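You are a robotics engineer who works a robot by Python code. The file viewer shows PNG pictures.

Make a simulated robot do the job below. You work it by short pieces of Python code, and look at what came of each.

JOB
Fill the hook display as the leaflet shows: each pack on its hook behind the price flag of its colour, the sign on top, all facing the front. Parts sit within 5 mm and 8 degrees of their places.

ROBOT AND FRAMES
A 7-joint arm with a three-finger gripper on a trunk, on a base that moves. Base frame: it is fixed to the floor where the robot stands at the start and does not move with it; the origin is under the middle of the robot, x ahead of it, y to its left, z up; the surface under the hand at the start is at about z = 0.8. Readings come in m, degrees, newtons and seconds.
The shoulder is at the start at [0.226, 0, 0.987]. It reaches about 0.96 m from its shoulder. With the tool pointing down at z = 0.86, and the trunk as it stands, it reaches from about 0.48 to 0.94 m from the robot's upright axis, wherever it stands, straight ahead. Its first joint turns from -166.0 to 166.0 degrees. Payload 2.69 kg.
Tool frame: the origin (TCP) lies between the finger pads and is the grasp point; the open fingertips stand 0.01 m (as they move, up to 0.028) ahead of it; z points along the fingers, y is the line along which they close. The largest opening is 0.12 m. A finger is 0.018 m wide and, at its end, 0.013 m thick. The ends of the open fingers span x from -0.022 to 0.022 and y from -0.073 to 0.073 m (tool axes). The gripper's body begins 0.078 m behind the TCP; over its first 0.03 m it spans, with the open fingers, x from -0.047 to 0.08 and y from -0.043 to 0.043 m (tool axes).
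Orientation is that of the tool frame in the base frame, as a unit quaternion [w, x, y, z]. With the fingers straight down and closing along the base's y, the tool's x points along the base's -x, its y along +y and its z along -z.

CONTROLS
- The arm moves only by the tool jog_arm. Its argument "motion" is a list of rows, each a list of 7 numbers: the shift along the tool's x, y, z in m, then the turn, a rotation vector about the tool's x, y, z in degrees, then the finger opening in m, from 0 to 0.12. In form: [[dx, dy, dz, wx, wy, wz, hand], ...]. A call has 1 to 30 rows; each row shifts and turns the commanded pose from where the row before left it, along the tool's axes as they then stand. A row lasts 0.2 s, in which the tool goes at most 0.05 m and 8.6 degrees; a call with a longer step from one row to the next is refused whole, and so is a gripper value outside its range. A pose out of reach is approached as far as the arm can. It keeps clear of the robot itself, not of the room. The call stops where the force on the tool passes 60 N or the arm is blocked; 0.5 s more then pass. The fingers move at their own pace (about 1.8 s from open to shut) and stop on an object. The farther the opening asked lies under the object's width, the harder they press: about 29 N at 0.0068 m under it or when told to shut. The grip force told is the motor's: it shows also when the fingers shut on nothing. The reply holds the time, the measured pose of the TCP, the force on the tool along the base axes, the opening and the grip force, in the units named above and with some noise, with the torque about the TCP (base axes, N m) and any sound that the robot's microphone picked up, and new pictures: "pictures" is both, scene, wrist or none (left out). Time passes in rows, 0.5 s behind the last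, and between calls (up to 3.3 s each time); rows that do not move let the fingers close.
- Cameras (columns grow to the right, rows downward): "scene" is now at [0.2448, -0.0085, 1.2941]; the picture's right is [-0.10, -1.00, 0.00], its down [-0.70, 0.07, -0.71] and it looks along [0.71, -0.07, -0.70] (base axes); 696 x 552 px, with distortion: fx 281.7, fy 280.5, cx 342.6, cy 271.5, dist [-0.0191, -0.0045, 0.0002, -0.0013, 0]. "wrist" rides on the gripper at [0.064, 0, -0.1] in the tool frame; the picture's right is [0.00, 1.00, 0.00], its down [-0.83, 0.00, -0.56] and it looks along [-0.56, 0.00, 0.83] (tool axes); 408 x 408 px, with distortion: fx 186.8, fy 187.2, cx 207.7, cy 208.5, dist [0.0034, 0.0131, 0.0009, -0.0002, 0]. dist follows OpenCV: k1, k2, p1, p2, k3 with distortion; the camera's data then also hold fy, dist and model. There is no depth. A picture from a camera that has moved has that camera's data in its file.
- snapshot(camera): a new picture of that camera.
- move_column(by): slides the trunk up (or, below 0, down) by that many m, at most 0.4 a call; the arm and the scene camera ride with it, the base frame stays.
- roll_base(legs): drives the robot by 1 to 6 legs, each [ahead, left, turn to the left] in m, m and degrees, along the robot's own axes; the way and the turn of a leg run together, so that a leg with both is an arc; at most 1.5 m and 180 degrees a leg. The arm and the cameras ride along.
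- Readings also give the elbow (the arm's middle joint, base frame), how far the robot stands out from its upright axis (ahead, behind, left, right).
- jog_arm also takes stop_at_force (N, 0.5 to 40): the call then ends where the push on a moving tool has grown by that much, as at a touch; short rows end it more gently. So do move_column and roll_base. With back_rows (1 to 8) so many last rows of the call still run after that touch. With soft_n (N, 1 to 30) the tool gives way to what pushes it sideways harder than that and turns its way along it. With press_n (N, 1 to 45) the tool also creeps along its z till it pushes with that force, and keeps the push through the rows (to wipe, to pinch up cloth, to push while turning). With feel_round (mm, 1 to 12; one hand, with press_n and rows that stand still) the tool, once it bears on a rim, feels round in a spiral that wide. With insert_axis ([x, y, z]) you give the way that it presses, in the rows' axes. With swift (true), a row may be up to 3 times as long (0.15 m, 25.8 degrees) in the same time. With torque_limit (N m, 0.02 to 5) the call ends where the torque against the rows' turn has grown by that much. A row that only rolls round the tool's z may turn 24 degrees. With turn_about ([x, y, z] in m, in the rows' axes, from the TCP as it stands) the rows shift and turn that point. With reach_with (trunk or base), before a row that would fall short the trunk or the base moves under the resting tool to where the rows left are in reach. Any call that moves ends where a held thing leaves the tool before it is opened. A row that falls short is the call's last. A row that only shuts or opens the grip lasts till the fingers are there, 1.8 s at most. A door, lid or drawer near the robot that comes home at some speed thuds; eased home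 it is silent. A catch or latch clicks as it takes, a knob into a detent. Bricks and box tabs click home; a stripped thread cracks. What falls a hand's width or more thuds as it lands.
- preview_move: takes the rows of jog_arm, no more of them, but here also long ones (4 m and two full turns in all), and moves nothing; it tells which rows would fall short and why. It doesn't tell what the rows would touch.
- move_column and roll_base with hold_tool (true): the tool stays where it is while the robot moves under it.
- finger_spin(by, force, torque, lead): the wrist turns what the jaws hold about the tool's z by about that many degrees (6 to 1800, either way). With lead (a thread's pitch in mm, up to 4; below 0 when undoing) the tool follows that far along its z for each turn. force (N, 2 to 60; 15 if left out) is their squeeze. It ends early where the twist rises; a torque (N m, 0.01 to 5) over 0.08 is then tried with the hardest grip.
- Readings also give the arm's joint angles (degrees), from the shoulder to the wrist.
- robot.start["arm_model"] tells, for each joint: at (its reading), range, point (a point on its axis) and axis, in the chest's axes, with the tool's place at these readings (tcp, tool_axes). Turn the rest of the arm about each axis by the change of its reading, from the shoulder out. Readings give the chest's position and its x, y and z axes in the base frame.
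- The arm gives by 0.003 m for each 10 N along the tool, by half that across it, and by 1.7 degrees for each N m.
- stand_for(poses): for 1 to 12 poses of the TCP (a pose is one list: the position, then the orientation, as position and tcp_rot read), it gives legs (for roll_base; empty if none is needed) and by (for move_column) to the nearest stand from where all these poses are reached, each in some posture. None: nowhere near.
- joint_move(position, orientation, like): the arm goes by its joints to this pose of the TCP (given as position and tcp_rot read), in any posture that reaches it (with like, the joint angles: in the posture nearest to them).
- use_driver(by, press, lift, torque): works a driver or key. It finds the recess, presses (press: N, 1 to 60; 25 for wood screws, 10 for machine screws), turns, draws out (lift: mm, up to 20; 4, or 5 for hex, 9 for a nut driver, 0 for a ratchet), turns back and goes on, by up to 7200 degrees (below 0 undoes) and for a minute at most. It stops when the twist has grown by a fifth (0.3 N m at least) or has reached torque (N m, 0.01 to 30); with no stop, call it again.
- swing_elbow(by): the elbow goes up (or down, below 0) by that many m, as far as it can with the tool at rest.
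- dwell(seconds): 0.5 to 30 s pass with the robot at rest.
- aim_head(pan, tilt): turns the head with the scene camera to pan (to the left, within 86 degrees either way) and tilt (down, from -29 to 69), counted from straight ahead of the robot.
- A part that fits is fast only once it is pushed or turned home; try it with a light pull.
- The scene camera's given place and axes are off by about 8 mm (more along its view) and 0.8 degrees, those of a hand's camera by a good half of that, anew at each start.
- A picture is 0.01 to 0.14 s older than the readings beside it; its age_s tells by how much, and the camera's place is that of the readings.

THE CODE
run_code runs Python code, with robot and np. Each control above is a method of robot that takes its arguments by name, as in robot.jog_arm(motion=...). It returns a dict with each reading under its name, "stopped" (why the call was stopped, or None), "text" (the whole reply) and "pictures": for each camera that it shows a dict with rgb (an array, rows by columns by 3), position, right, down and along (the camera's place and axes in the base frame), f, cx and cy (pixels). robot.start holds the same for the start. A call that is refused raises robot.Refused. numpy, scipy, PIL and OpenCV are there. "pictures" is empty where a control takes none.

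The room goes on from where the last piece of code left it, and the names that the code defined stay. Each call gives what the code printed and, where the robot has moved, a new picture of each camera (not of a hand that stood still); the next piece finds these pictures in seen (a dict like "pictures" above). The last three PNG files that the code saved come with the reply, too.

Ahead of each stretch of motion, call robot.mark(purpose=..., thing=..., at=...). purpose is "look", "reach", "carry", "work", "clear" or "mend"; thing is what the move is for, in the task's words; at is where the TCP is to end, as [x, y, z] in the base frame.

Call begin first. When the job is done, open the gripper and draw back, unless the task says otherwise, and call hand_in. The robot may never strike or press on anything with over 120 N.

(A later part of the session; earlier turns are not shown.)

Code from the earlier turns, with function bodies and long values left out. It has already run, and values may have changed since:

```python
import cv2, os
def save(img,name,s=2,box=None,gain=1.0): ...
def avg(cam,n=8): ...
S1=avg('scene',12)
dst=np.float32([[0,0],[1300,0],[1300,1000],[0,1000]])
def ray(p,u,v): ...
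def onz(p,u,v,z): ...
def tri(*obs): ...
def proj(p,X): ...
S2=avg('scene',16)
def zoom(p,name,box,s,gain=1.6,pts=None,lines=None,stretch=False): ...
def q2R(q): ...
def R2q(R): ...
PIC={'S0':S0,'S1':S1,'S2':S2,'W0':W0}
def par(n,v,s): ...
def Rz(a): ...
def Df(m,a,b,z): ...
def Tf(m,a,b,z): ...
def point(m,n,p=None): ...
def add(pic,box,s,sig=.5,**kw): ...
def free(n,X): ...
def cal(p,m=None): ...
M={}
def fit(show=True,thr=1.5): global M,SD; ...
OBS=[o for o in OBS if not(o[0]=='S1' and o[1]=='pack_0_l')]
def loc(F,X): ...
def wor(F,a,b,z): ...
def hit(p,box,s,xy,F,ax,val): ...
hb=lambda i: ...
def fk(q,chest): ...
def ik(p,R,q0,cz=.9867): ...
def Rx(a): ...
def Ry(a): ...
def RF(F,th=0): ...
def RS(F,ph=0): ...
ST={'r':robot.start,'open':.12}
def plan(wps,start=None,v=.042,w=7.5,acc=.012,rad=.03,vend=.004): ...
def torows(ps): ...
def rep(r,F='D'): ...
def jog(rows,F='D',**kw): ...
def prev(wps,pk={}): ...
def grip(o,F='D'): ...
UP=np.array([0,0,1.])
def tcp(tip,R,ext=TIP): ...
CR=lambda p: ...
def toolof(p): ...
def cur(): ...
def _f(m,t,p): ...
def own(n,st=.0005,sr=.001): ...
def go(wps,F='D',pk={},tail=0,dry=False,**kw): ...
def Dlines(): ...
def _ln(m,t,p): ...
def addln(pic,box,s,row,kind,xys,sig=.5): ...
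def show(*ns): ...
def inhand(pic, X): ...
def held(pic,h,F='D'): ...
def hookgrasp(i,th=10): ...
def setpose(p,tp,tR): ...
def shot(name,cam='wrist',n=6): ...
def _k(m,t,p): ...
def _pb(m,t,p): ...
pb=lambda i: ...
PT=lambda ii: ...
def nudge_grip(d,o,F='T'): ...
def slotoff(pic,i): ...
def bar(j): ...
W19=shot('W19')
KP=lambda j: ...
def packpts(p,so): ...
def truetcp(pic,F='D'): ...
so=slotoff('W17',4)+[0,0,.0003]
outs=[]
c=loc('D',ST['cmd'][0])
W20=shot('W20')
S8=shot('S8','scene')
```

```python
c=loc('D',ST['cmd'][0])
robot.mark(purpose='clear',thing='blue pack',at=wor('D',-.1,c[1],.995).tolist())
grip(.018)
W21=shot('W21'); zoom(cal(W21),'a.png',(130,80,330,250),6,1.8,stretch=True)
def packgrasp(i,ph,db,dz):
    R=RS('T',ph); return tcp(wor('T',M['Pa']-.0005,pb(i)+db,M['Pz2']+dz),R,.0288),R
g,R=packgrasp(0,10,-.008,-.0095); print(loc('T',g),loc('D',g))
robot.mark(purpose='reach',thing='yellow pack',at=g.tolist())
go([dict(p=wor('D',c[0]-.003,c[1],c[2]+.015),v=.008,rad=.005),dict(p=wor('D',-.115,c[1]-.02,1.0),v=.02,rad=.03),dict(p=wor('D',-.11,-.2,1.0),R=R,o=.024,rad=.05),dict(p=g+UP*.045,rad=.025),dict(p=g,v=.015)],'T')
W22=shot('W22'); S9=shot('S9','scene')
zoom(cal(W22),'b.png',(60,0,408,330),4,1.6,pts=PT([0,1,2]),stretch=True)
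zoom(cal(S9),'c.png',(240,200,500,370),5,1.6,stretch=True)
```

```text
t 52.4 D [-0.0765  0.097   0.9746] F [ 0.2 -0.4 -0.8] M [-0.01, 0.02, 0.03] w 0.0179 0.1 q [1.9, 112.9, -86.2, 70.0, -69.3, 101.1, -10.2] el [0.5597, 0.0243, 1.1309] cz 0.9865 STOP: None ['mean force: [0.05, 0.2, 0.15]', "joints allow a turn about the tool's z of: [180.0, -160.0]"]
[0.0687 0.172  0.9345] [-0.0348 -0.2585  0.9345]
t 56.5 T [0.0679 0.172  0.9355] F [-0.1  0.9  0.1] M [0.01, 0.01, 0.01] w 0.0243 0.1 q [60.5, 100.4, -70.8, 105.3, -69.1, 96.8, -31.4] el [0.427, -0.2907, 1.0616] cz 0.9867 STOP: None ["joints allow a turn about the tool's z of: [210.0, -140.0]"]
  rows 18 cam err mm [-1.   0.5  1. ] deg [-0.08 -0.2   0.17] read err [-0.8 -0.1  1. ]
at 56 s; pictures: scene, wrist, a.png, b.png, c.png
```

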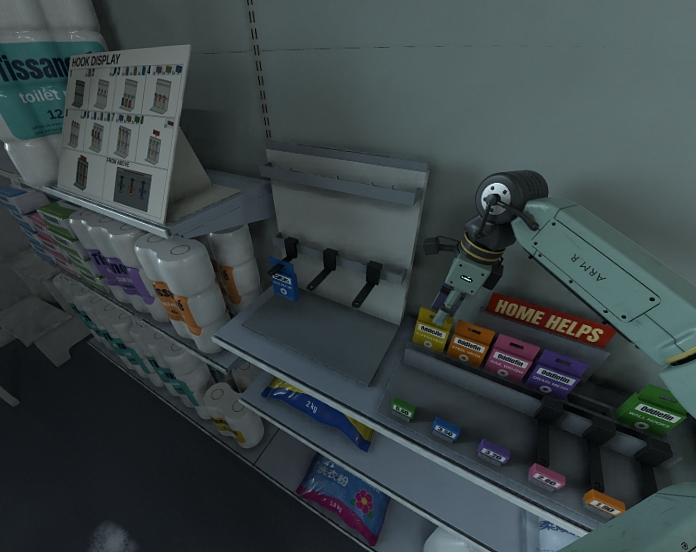

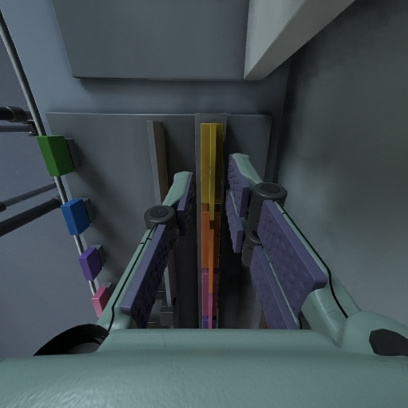

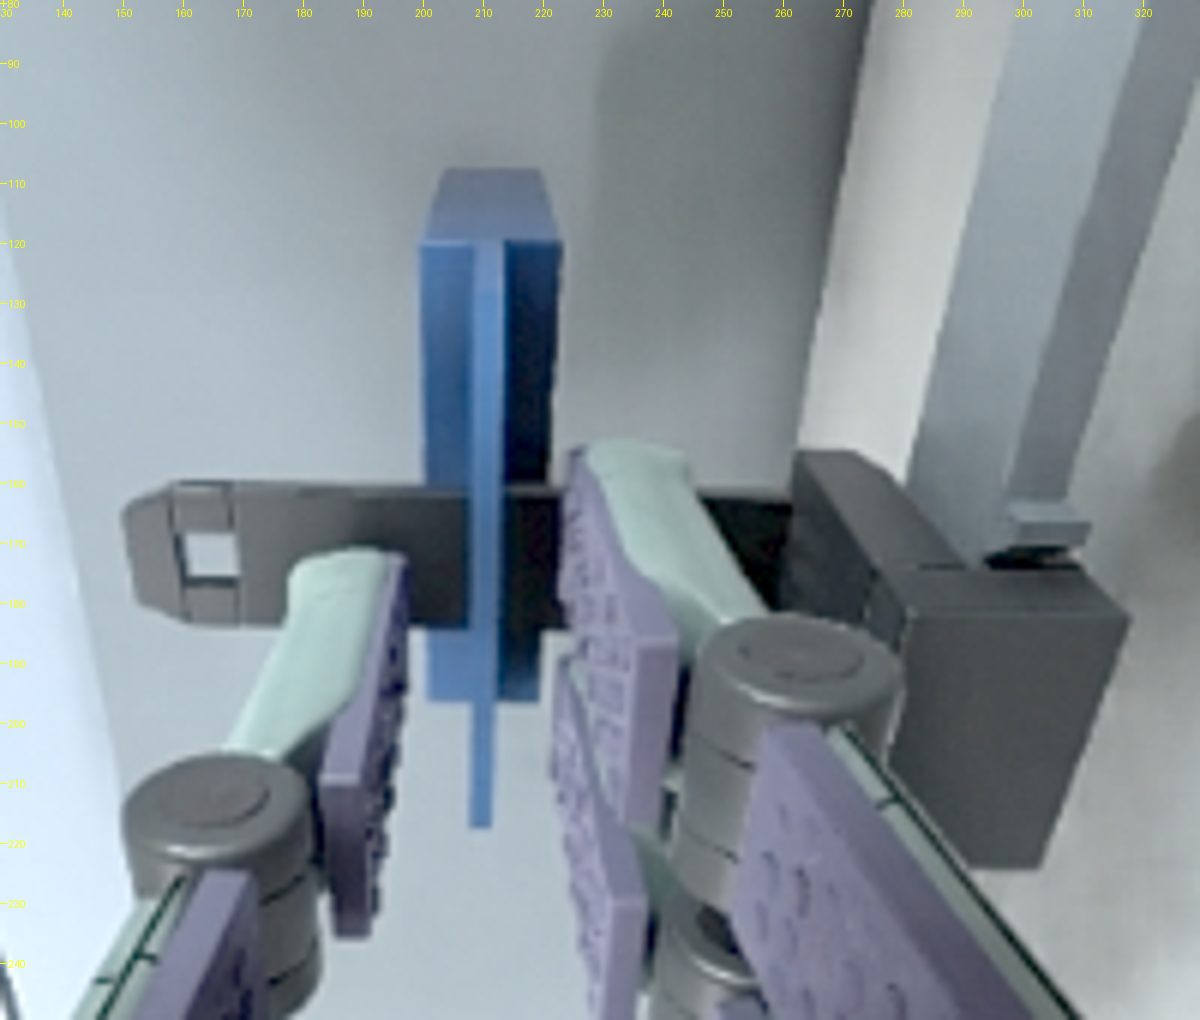

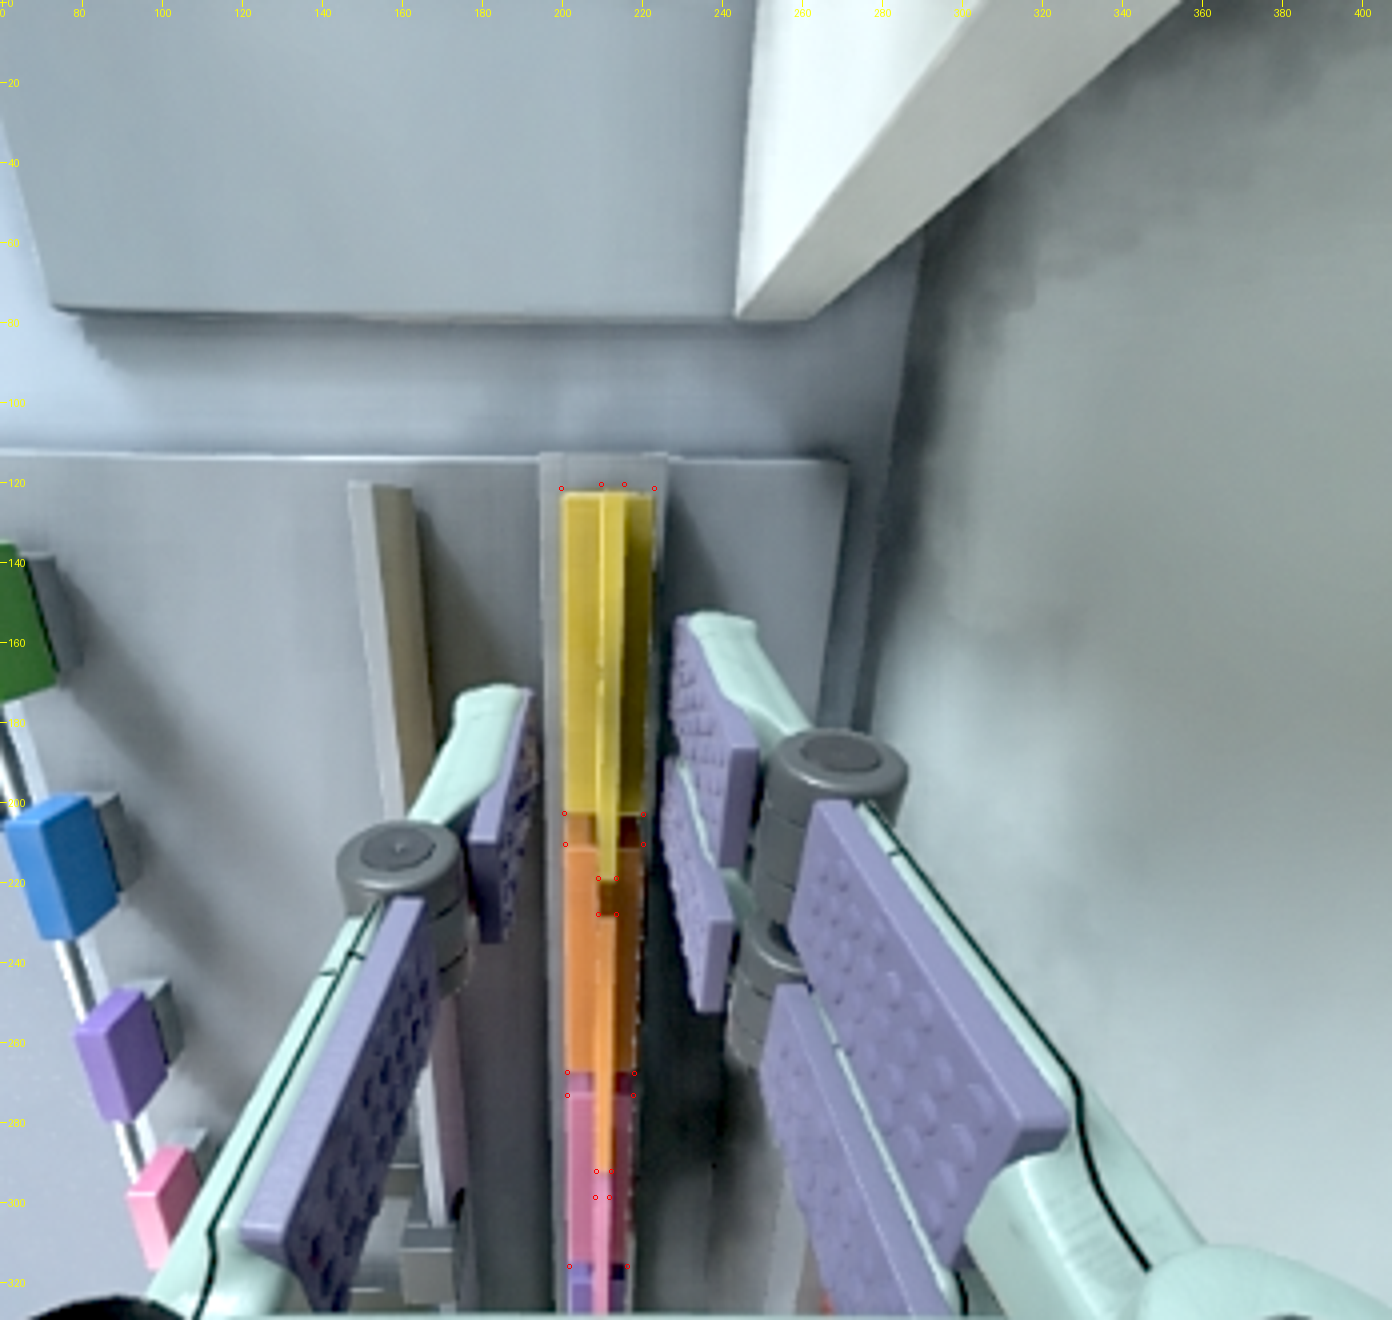

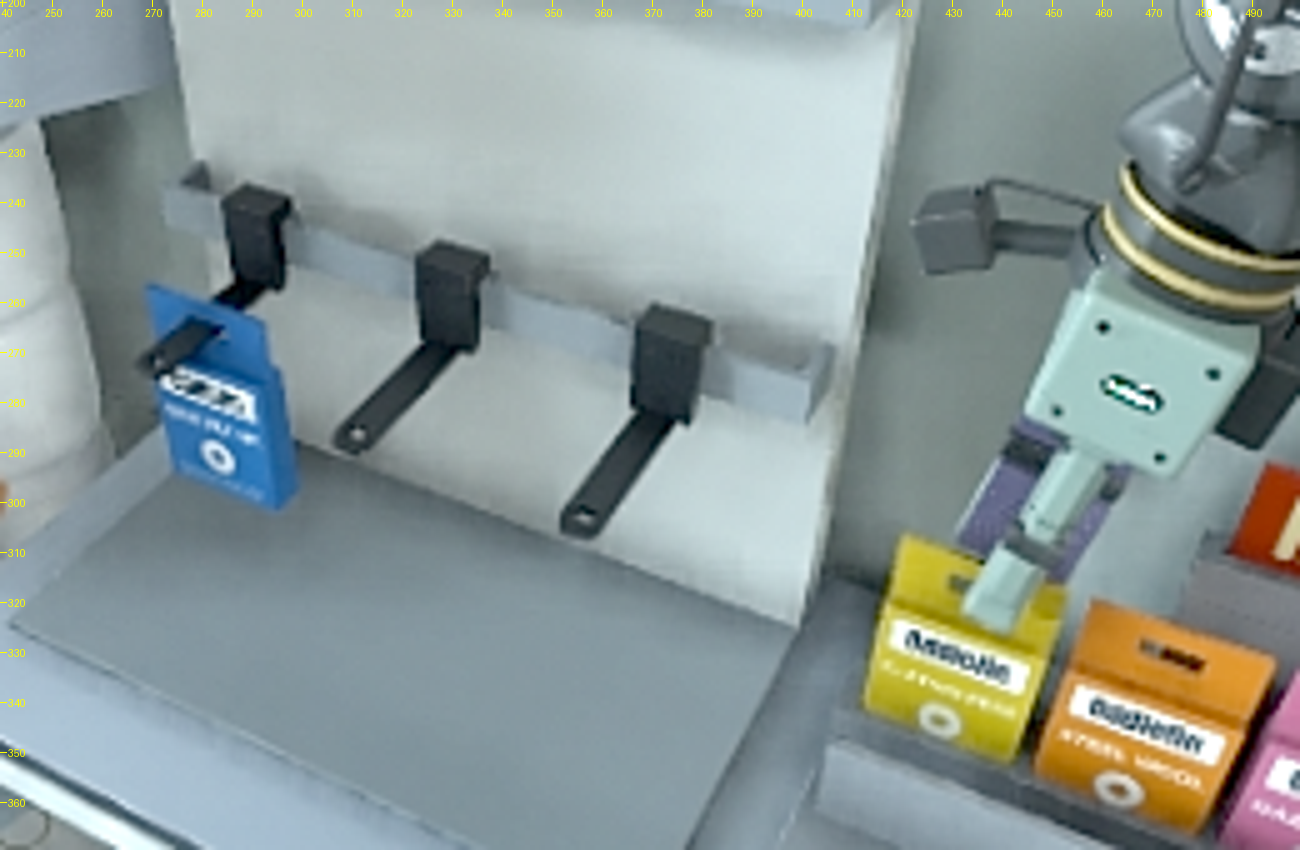

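```python
r=grip(0.,'T'); assert .002<r['gripper_width']<.005
own('W22',.0007,.0012)
add('W22',(60,0),4,body_0_fl=(561,492),body_0_bl=(655,492),hdr_0_fr=(599,880),hdr_0_br=(616,880),hdr_1_fl=(598,915),hdr_1_bl=(615,915),body_0_fr=(565,813),body_0_br=(643,814),body_1_fr=(566,1073),board_r=(737,316),base_r=(53,305),flag_1_br=(73,939),flag_1_fr=(41,938),flag_1_fl=(5,819))
own('W21',.0007,.0012)
add('W21',(130,80),6,K_0_fl=(910,613),K_0_bl=(1128,616),K_0_br=(1040,868),K_0_nr=(241,625),K_0_mr=(189,624))
fit(False,2.5)
so=slotoff('W22',0); print(so,bar(1))
def carrypack(j,so,ph,name):
    t=bar(j)-so; g=ST['cmd'][0]; gd=loc('D',g); R=RS('D',ph); t[2]-=.001
    robot.mark(purpose='carry',thing=name,at=wor('D',-.0745,t[1],t[2]).tolist())
    return go([dict(p=g+UP*.07,v=.02,rad=.03),dict(p=wor('D',-.165,gd[1]+.005,1.01),R=R,rad=.07),dict(p=wor('D',-.165,t[1],t[2]),rad=.03),dict(p=wor('D',-.128,t[1],t[2]),v=.015)])
carrypack(1,so,10,'yellow pack')
W23=shot('W23'); print('slot',truetcp('W23')+so,bar(1))
zoom(cal(W23),'a.png',(150,0,408,330),4,1.8,pts=KP(0)+KP(1)+KP(2)+packpts(W23,so),stretch=True)
```

```text
t 57.4 T [0.0679 0.172  0.9354] F [0.2 1.2 0.4] M [0.01, 0.01, 0.01] w 0.0031 26.4 q [60.5, 100.4, -70.8, 105.3, -69.1, 96.8, -31.4] el [0.427, -0.2907, 1.0616] cz 0.9867 STOP: None ['mean force: [0.04, 0.12, 0.05]', "joints allow a turn about the tool's z of: [210.0, -140.0]"]
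rms 0.4721428953971512
   W0 fin_S_bm [2.  2.2]
[ 0.      0.013  -0.0347] [-0.1187 -0.0008  0.939 ]
t 61.0 D [-0.1286 -0.0123  0.9725] F [-0.3  0.1 -0.1] M [0.0, 0.0, -0.02] w 0.0031 26.0 q [29.6, 109.8, -72.1, 103.9, -65.9, 91.5, -1.1] el [0.5321, -0.135, 1.1178] cz 0.9868 STOP: None ["joints allow a turn about the tool's z of: [180.0, -170.0]"]
  rows 16 cam err mm [-1.6  0.7  0.5] deg [-0.09 -0.09  0.11] read err [-0.6  1.5 -0.2]
slot [-0.1289  0.0002  0.9379] [-0.1187 -0.0008  0.939 ]
at 61 s; pictures: scene, wrist, a.png
```

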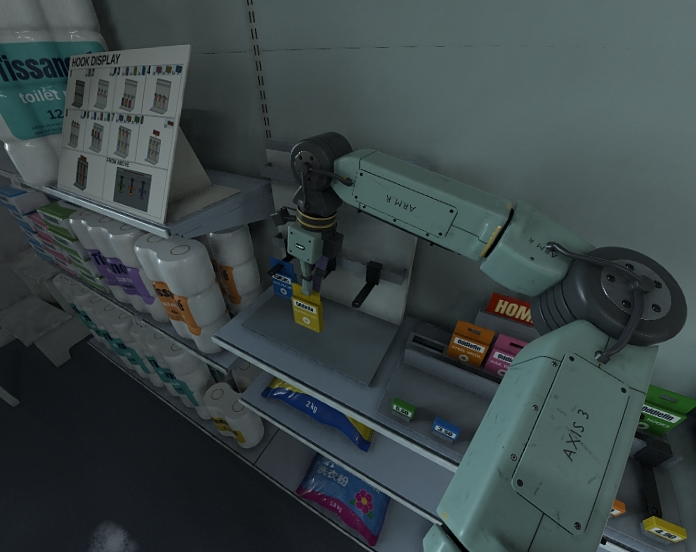

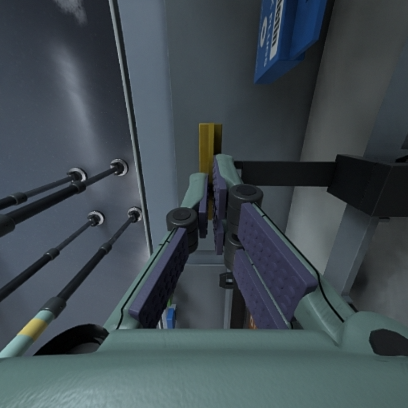

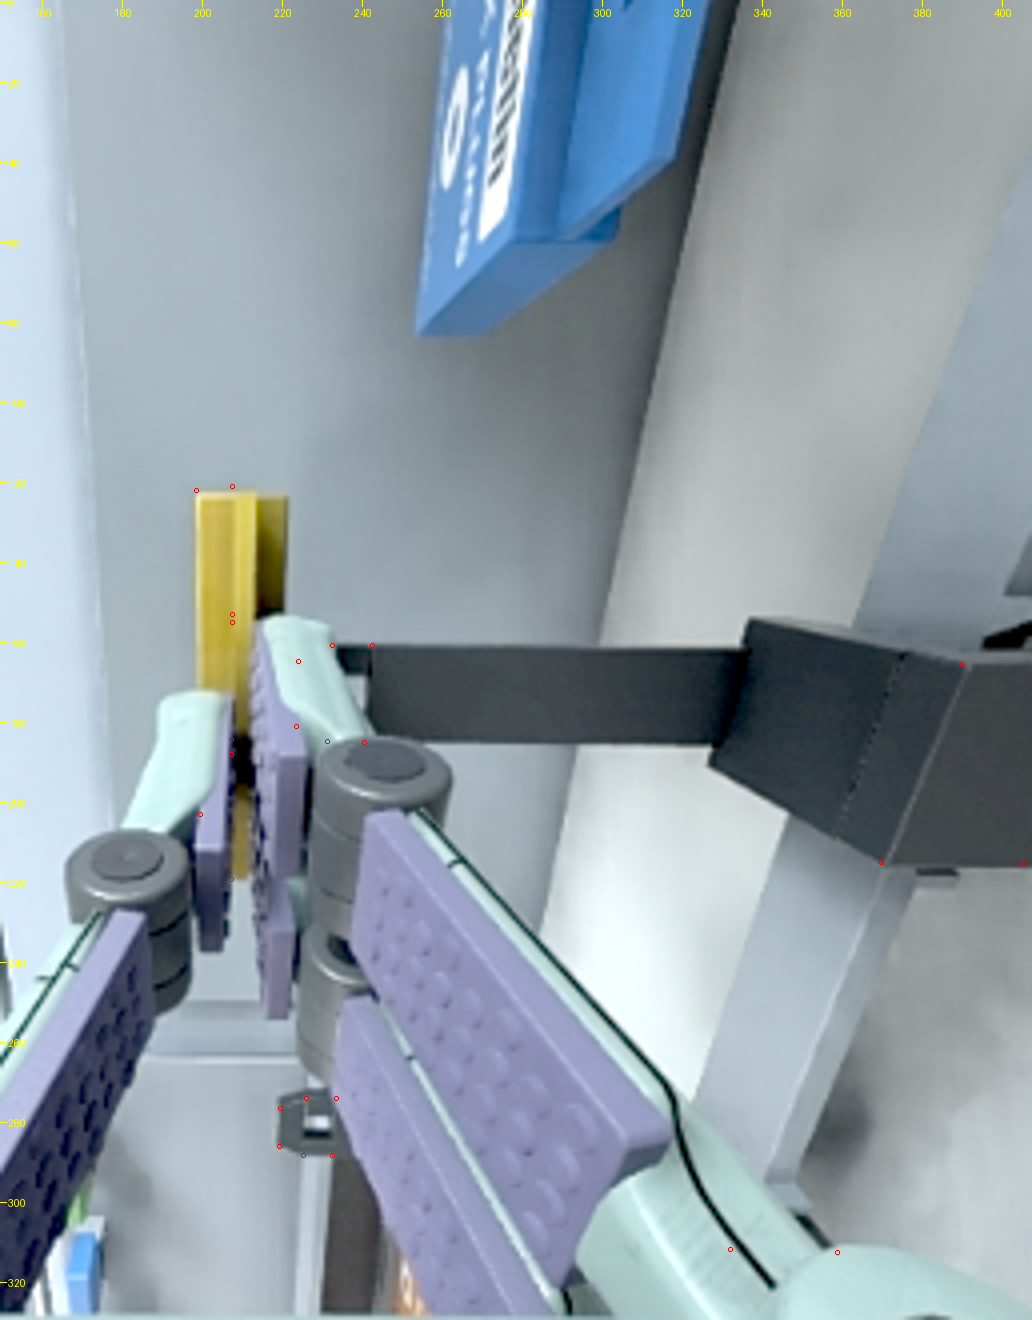

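```python
def slideon(db,dz):
    c=loc('D',ST['cmd'][0])+[0,db,dz]
    return go([dict(p=wor('D',-.124,c[1],c[2]),v=.003,rad=.001),dict(p=wor('D',-.110,c[1],c[2]),v=.003),dict(p=wor('D',-.085,c[1],c[2])),dict(p=wor('D',-.074,c[1],c[2]-.0015))],pk=dict(v=.005,vend=.003),stop_at_force=2.5)
r=slideon(0,.0005)
W24=shot('W24'); zoom(cal(W24),'a.png',(110,80,360,330),5,1.8,pts=KP(1)+packpts(W24,so),stretch=True)
assert r['stopped'] is None and np.linalg.norm(r['wrist_force'])<2.5
c=loc('D',ST['cmd'][0])
robot.mark(purpose='clear',thing='yellow pack',at=wor('D',-.1,c[1],.995).tolist())
grip(.018)
W25=shot('W25'); zoom(cal(W25),'a.png',(130,80,330,250),6,1.8,pts=KP(1),stretch=True)
g,R=packgrasp(2,10,-.008,-.0095)
robot.mark(purpose='reach',thing='pink pack',at=g.tolist())
go([dict(p=wor('D',c[0]-.003,c[1],c[2]+.018),v=.008,rad=.004),dict(p=wor('D',-.11,c[1]-.02,1.003),v=.02,rad=.03),dict(p=wor('D',-.10,-.24,1.0),R=R,o=.024,rad=.06),dict(p=g+UP*.045,rad=.025),dict(p=g,v=.015)],'T')
W26=shot('W26'); S9=shot('S9','scene')
zoom(cal(W26),'b.png',(0,0,408,330),4,1.6,pts=PT([1,2,3]),stretch=True)
zoom(cal(S9),'c.png',(240,200,560,390),4,1.6,stretch=True)
```

```text
t 64.2 D [-0.0758 -0.0141  0.9718] F [ 0.2 -1.1 -0.6] M [0.0, -0.01, 0.0] w 0.0031 25.9 q [27.9, 108.8, -74.5, 95.1, -67.9, 93.1, -8.7] el [0.5398, -0.128, 1.1087] cz 0.9868 STOP: None ["joints allow a turn about the tool's z of: [180.0, -160.0]"]
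  rows 14 cam err mm [-2.9 -0.1 -0.5] deg [-0.1  -0.02  0.21] read err [-1.8 -0.3  0.1]
t 65.0 D [-0.0755 -0.014   0.972 ] F [-1.4  0.5  0.2] M [0.03, -0.02, -0.01] w 0.0179 0.1 q [27.8, 108.8, -74.5, 95.0, -68.0, 93.0, -8.8] el [0.5398, -0.128, 1.1087] cz 0.9868 STOP: None ['mean force: [-0.02, -0.04, -0.41]', "joints allow a turn about the tool's z of: [180.0, -160.0]"]
t 69.1 T [0.0669 0.0242 0.9377] F [ 0.1 -0.6 -0.2] M [-0.01, -0.03, -0.02] w 0.0243 0.0 q [76.8, 100.5, -71.6, 101.6, -67.5, 99.3, -50.8] el [0.3389, -0.3324, 1.0645] cz 0.9877 STOP: None ["joints allow a turn about the tool's z of: [100.0, -120.0]"]
  rows 18 cam err mm [-2.7  0.8  0.7] deg [-0.01 -0.08  0.14] read err [-1.8  0.3  3. ]
at 69 s; pictures: scene, wrist, a.png, b.png, c.png
```

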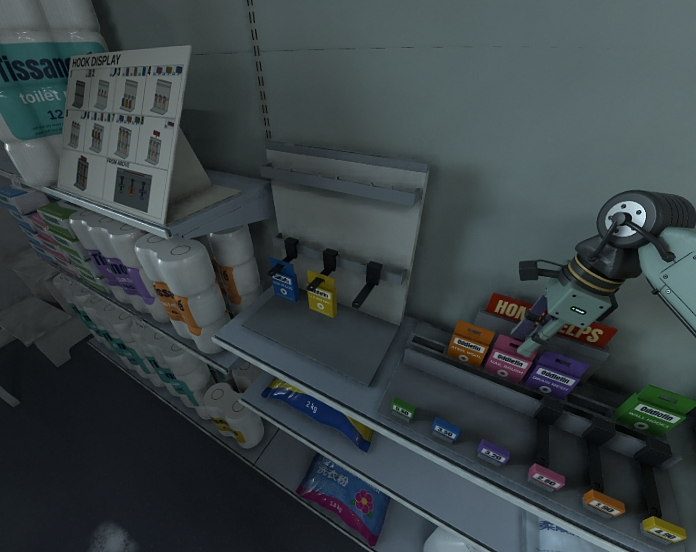

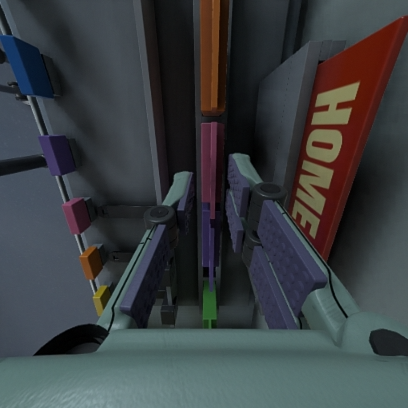

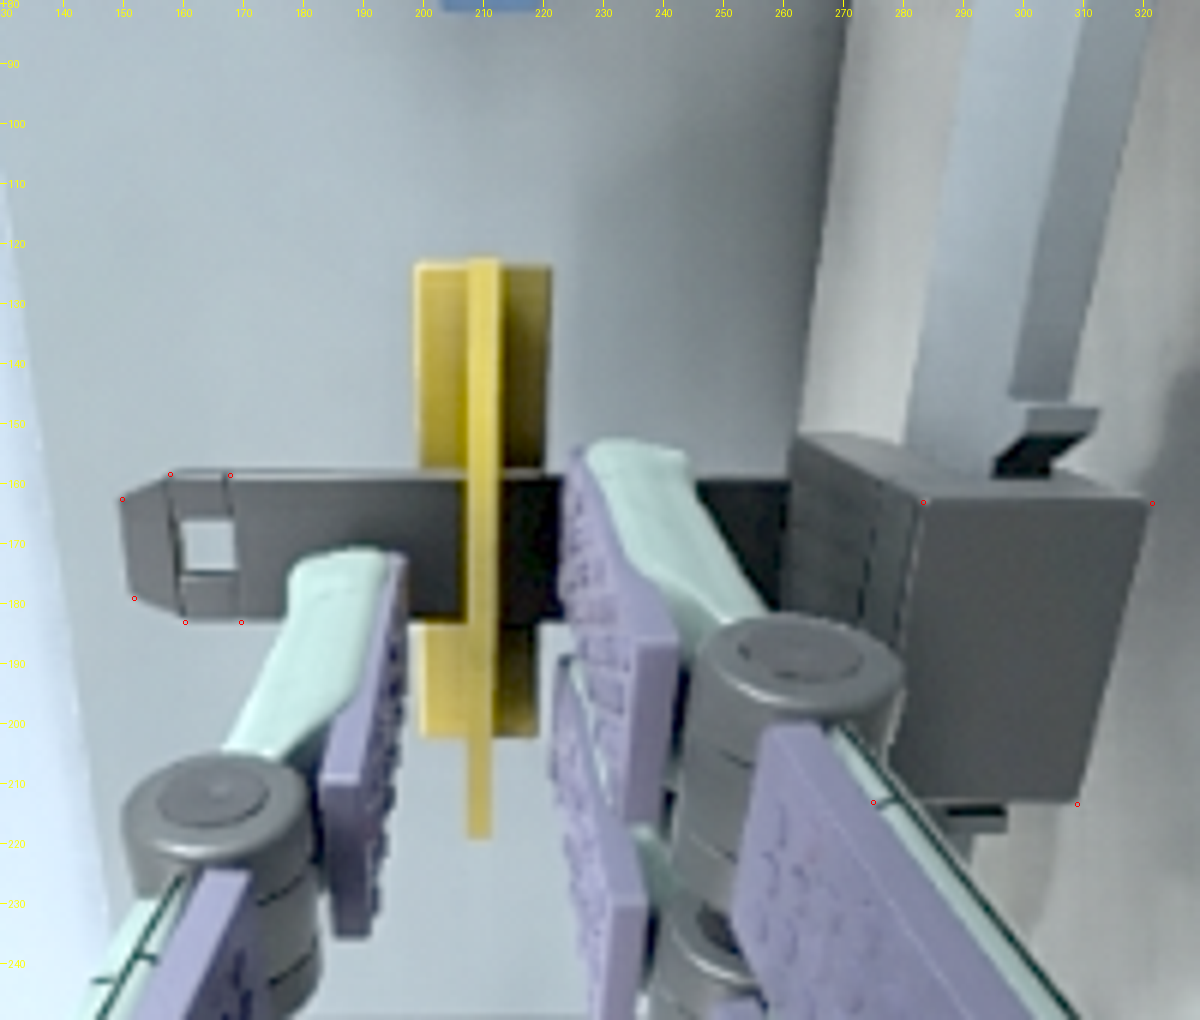

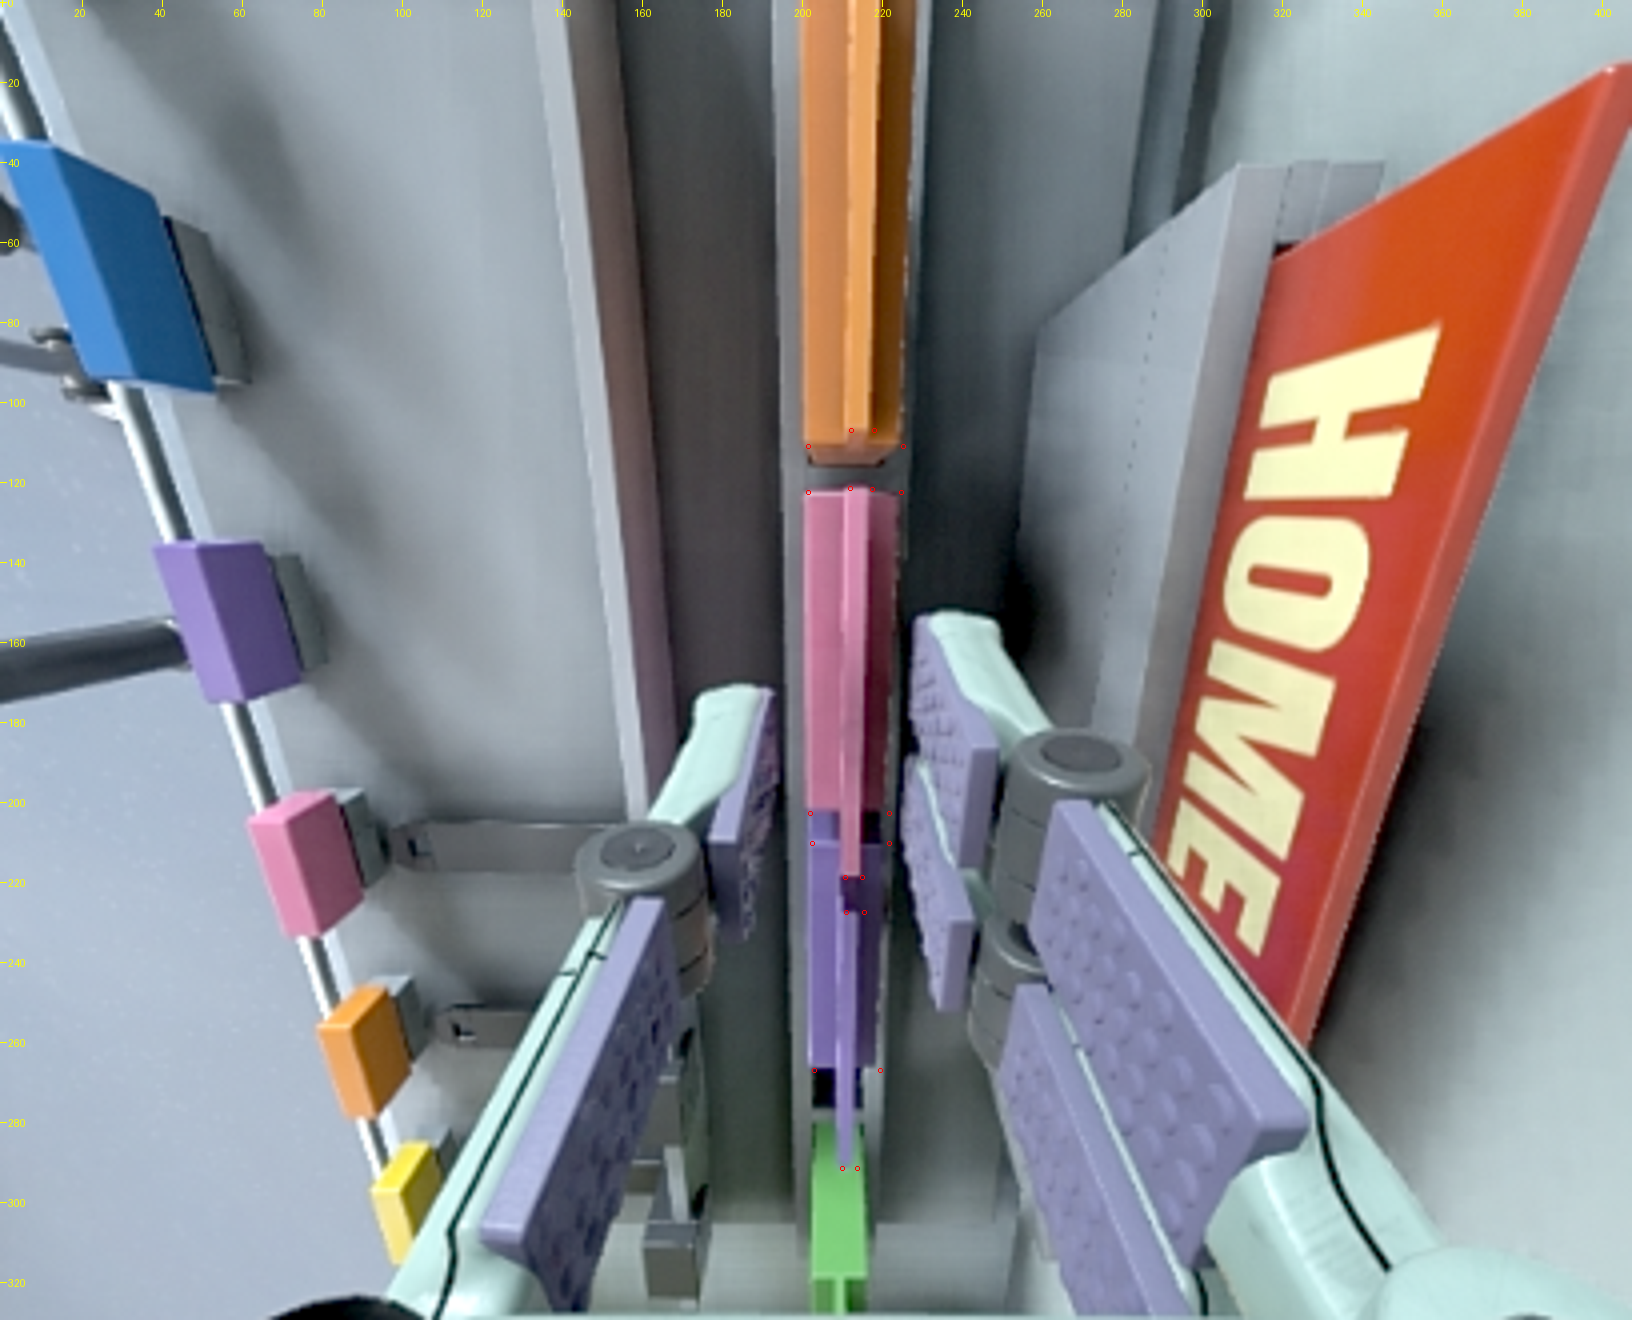

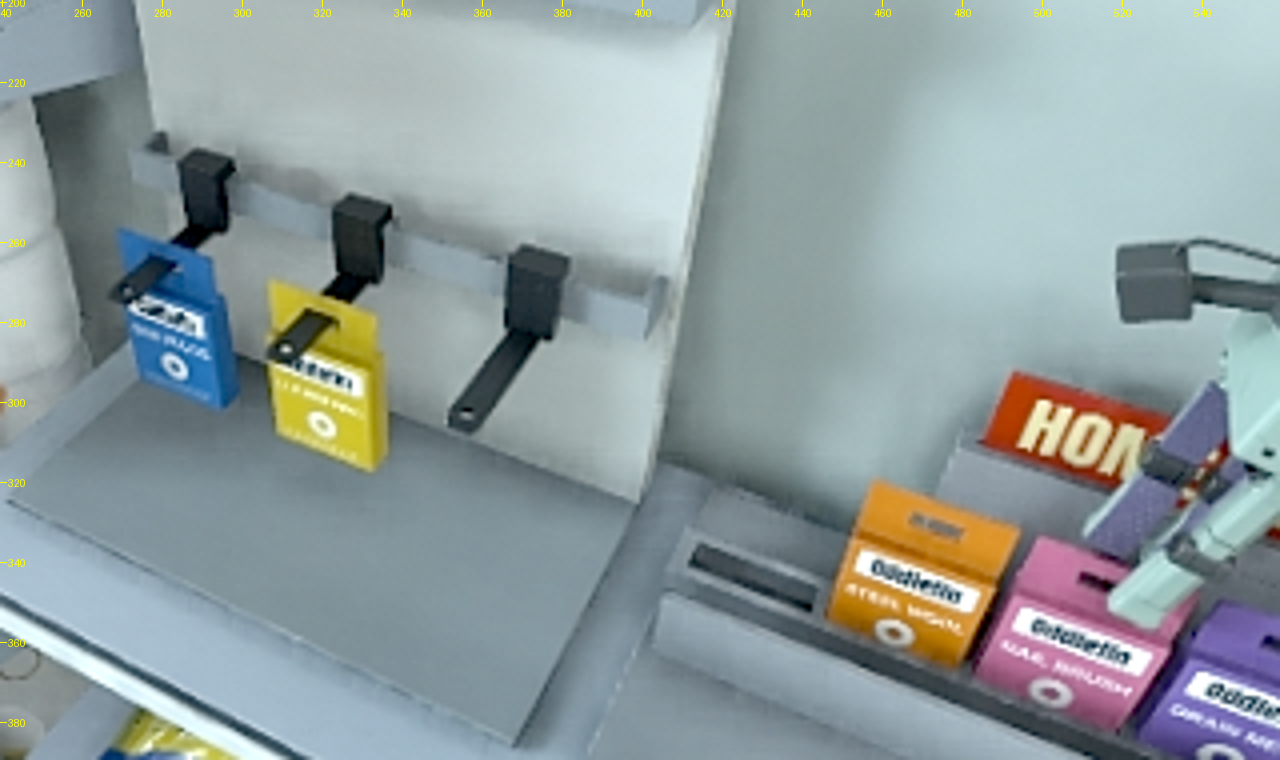

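```python
own('W26',.001,.0012)
add('W26',(0,0),4,body_2_fl=(804,492),body_2_bl=(896,492),hdr_2_fr=(842,875),hdr_2_br=(859,875),body_2_fr=(806,810),body_2_br=(883,811),body_3_fr=(809,1067),body_3_br=(875,1067),body_1_fr=(803,444),sign_tl=(1610,67),sign_bl=(1273,261),flag_1_fr=(88,376),flag_1_br=(138,382),flag_2_fl=(153,544),flag_2_bl=(194,545),flag_2_fr=(208,701),flag_2_br=(244,703),flag_3_fl=(248,820),flag_3_br=(316,935),flag_3_fr=(286,935),flag_4_br=(370,1116),flag_4_fl=(318,1024))
own('W25',.0007,.0012)
add('W25',(130,80),6,K_1_fl=(921,498),K_1_bl=(1149,499),K_1_br=(1076,802),K_1_nr=(239,622),K_1_mr=(182,621),K_1_ml=(166,473),K_1_nl=(227,474))
def transfer(a,b,skip=(),st=.001):
    own(b,st,.0012); A,B=[np.clip(255*(PIC[k]['rgb'].mean(2)/255)**.6,0,255).astype(np.uint8) for k in(a,b)]
    os_=[o for o in OBS if o[0]==a and not o[1].startswith(('ln','fn','fin')+tuple(skip))]
    p0=np.float32([o[2:4] for o in os_]); X=[point(M,o[1]) for o in os_]; p1=np.float32(p0+proj(cal(PIC[b]),X)-proj(cal(PIC[a]),X))
    q,ok,err=cv2.calcOpticalFlowPyrLK(A,B,p0,p1.copy(),winSize=(11,11),maxLevel=0,flags=cv2.OPTFLOW_USE_INITIAL_FLOW); n=0
    for o,u,k,e,v in zip(os_,q,ok[:,0],err[:,0],p1):
        if k and e<8 and np.linalg.norm(u-v)<4: OBS.append((b,o[1],float(u[0]),float(u[1]),o[4])); n+=1
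    print('moved over',n,'of',len(os_))
r=nudge_grip([.001,0,-.0015],0.); assert .002<r['gripper_width']<.005
W27=shot('W27'); transfer('W26','W27',('body_2','hdr_2','body_3'))
fit(False,2.5); so=slotoff('W27',2); print(truetcp('W26','T'),truetcp('W27','T'),so,bar(2))
carrypack(2,so-[0,0,.0004],10,'pink pack')
W28=shot('W28'); print('slot',truetcp('W28')+so,bar(2))
zoom(cal(W28),'a.png',(150,0,408,330),4,1.8,pts=KP(1)+KP(2)+packpts(W28,so),stretch=True)
```

```text
t 70.0 T [0.0681 0.0233 0.9358] F [ 0.6 -0.2 -0.4] M [-0.02, -0.02, -0.02] w 0.003 26.5 q [76.8, 100.4, -71.8, 101.6, -67.7, 99.2, -50.9] el [0.3407, -0.3374, 1.0639] cz 0.9876 STOP: None ["joints allow a turn about the tool's z of: [100.0, -120.0]"]
moved over 14 of 14
rms 0.4765675756370737
   W0 fin_B_bm [-0.6  2.5]
   W0 fin_S_bm [2.1 2.4]
[0.0677 0.0238 0.9375] [0.0685 0.023  0.9359] [ 0.      0.0138 -0.0348] [-0.1187 -0.1052  0.9391]
t 73.9 D [-0.1293 -0.119   0.9722] F [-0.9  0.3 -0.2] M [-0.01, -0.02, 0.02] w 0.003 25.8 q [48.1, 109.8, -68.0, 113.8, -61.1, 90.8, -8.7] el [0.4745, -0.2277, 1.1218] cz 0.9873 STOP: None ["joints allow a turn about the tool's z of: [190.0, -170.0]"]
  rows 17 cam err mm [-1.6 -0.3 -2. ] deg [-0.02  0.    0.15] read err [-1.3 -0.  -1.1]
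slot [-0.1294 -0.1056  0.9371] [-0.1187 -0.1052  0.9391]
at 74 s; pictures: scene, wrist, a.png
```

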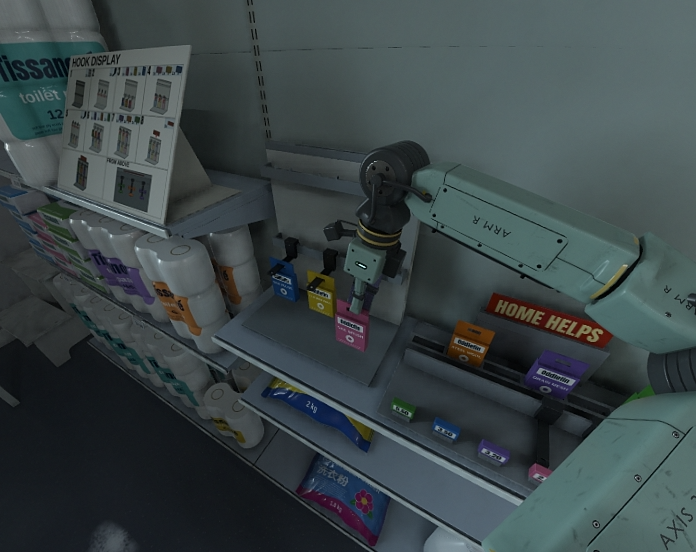

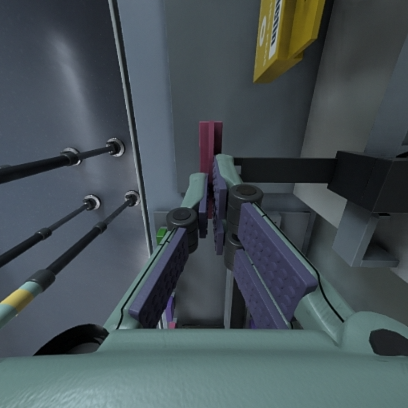

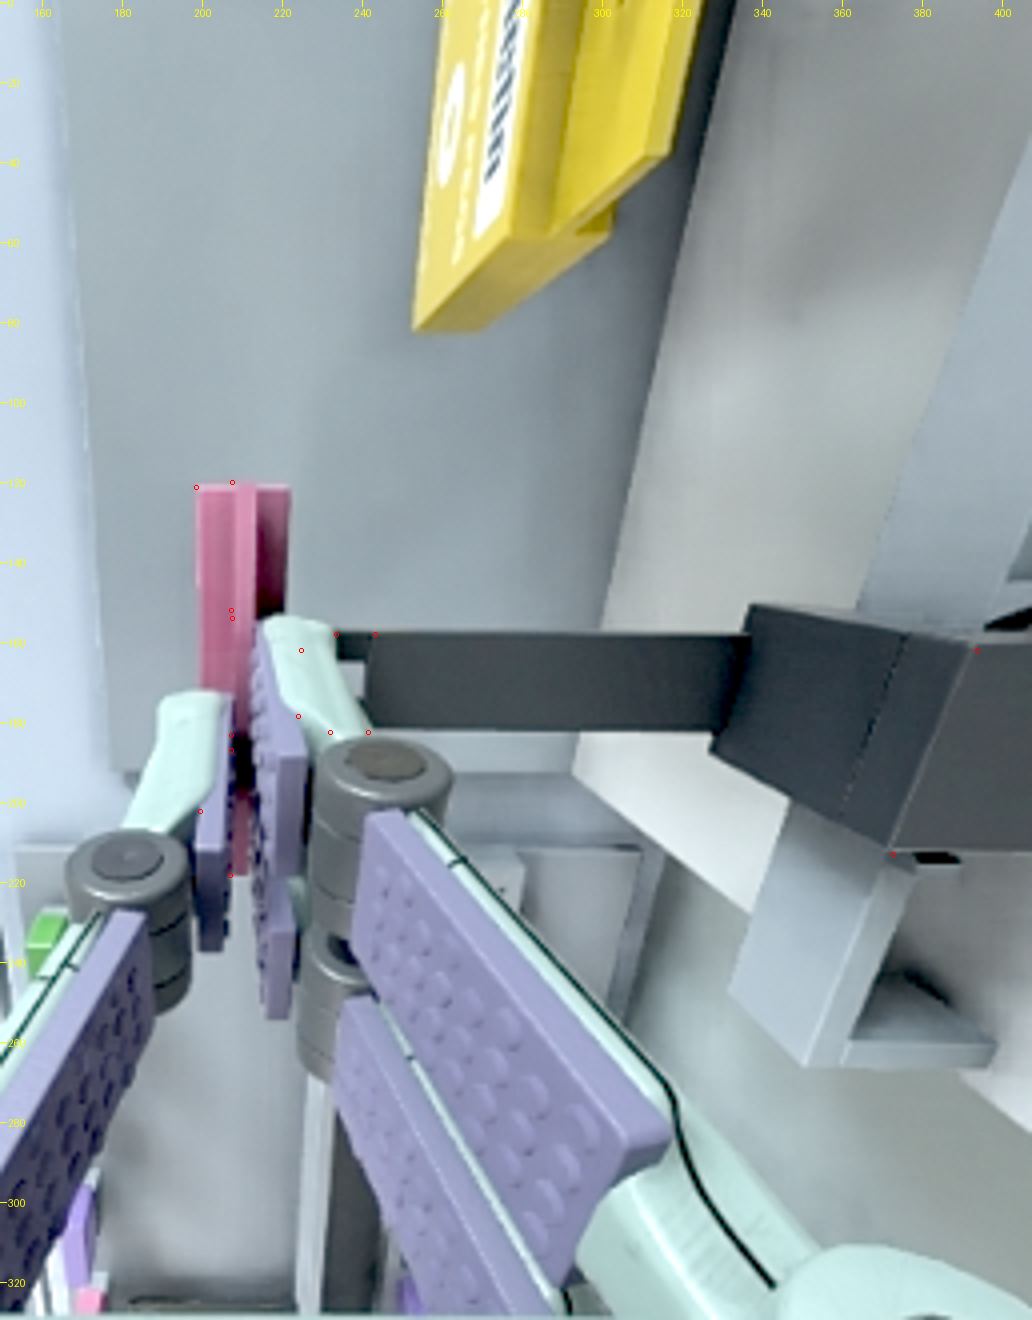

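```python
r=slideon(.0008,.0012)
assert r['stopped'] is None and np.linalg.norm(r['wrist_force'])<2.5
c=loc('D',ST['cmd'][0])
robot.mark(purpose='clear',thing='pink pack',at=wor('D',-.1,c[1],.995).tolist())
grip(.018)
W29=shot('W29'); zoom(cal(W29),'a.png',(130,80,330,250),6,1.8,pts=KP(2),stretch=True)
fb=lambda i:(2.5-i)*M['pitch']+M[f'fb{i}']
def flaggrasp(i,ph,dz=-.014):
    R=RS('T',ph); return tcp(wor('T',M['Fa']+.0005,fb(i),M['Fz']+dz),R,.0288),R
g,R=flaggrasp(1,10)
robot.mark(purpose='reach',thing='blue price flag',at=g.tolist())
go([dict(p=wor('D',c[0]-.003,c[1],c[2]+.018),v=.008,rad=.004),dict(p=wor('D',-.145,c[1]-.045,1.0),v=.03,rad=.03,o=.028),dict(p=g+UP*.06,R=R,rad=.04),dict(p=g,v=.015)],'T')
W30=shot('W30'); S9=shot('S9','scene')
FP=lambda ii:[point(M,f'flag_{i}_{c}') for i in ii for c in('fl','fr','bl','br')]
zoom(cal(W30),'b.png',(130,0,330,300),5,1.6,pts=FP([0,1,2]),stretch=True)
zoom(cal(S9),'c.png',(240,200,560,460),4,1.6,stretch=True)
```

```text
t 77.1 D [-0.0755 -0.1163  0.9742] F [-0.   0.3  0.1] M [0.0, -0.03, -0.04] w 0.003 26.7 q [44.6, 109.2, -71.4, 104.1, -63.6, 92.6, -15.5] el [0.4917, -0.2156, 1.1145] cz 0.9873 STOP: None ["joints allow a turn about the tool's z of: [190.0, -160.0]"]
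  rows 14 cam err mm [-1.7  0.4  1.8] deg [-0.01 -0.07  0.18] read err [-1.5  1.9  1.2]
t 77.9 D [-0.0739 -0.1186  0.9752] F [-1.3 -0.1 -0.1] M [-0.03, 0.02, 0.0] w 0.0178 0.1 q [44.7, 109.2, -71.4, 104.1, -63.6, 92.6, -15.6] el [0.4879, -0.2124, 1.1159] cz 0.9873 STOP: None ['mean force: [0.01, -0.13, -0.22]', "joints allow a turn about the tool's z of: [190.0, -160.0]"]
t 81.5 T [-0.0995  0.1054  0.8548] F [-0.   0.8 -0.3] M [0.0, 0.0, 0.03] w 0.028 0.0 q [86.5, 87.3, -69.1, 140.2, -70.9, 96.3, -25.2] el [0.2798, -0.3575, 0.984] cz 0.9873 STOP: None ["joints allow a turn about the tool's z of: [140.0, -150.0]"]
  rows 16 cam err mm [-3.5  0.8 -0. ] deg [-0.03 -0.07  0.17] read err [-2.4 -0.6  0.4]
at 82 s; pictures: scene, wrist, a.png, b.png, c.png
```

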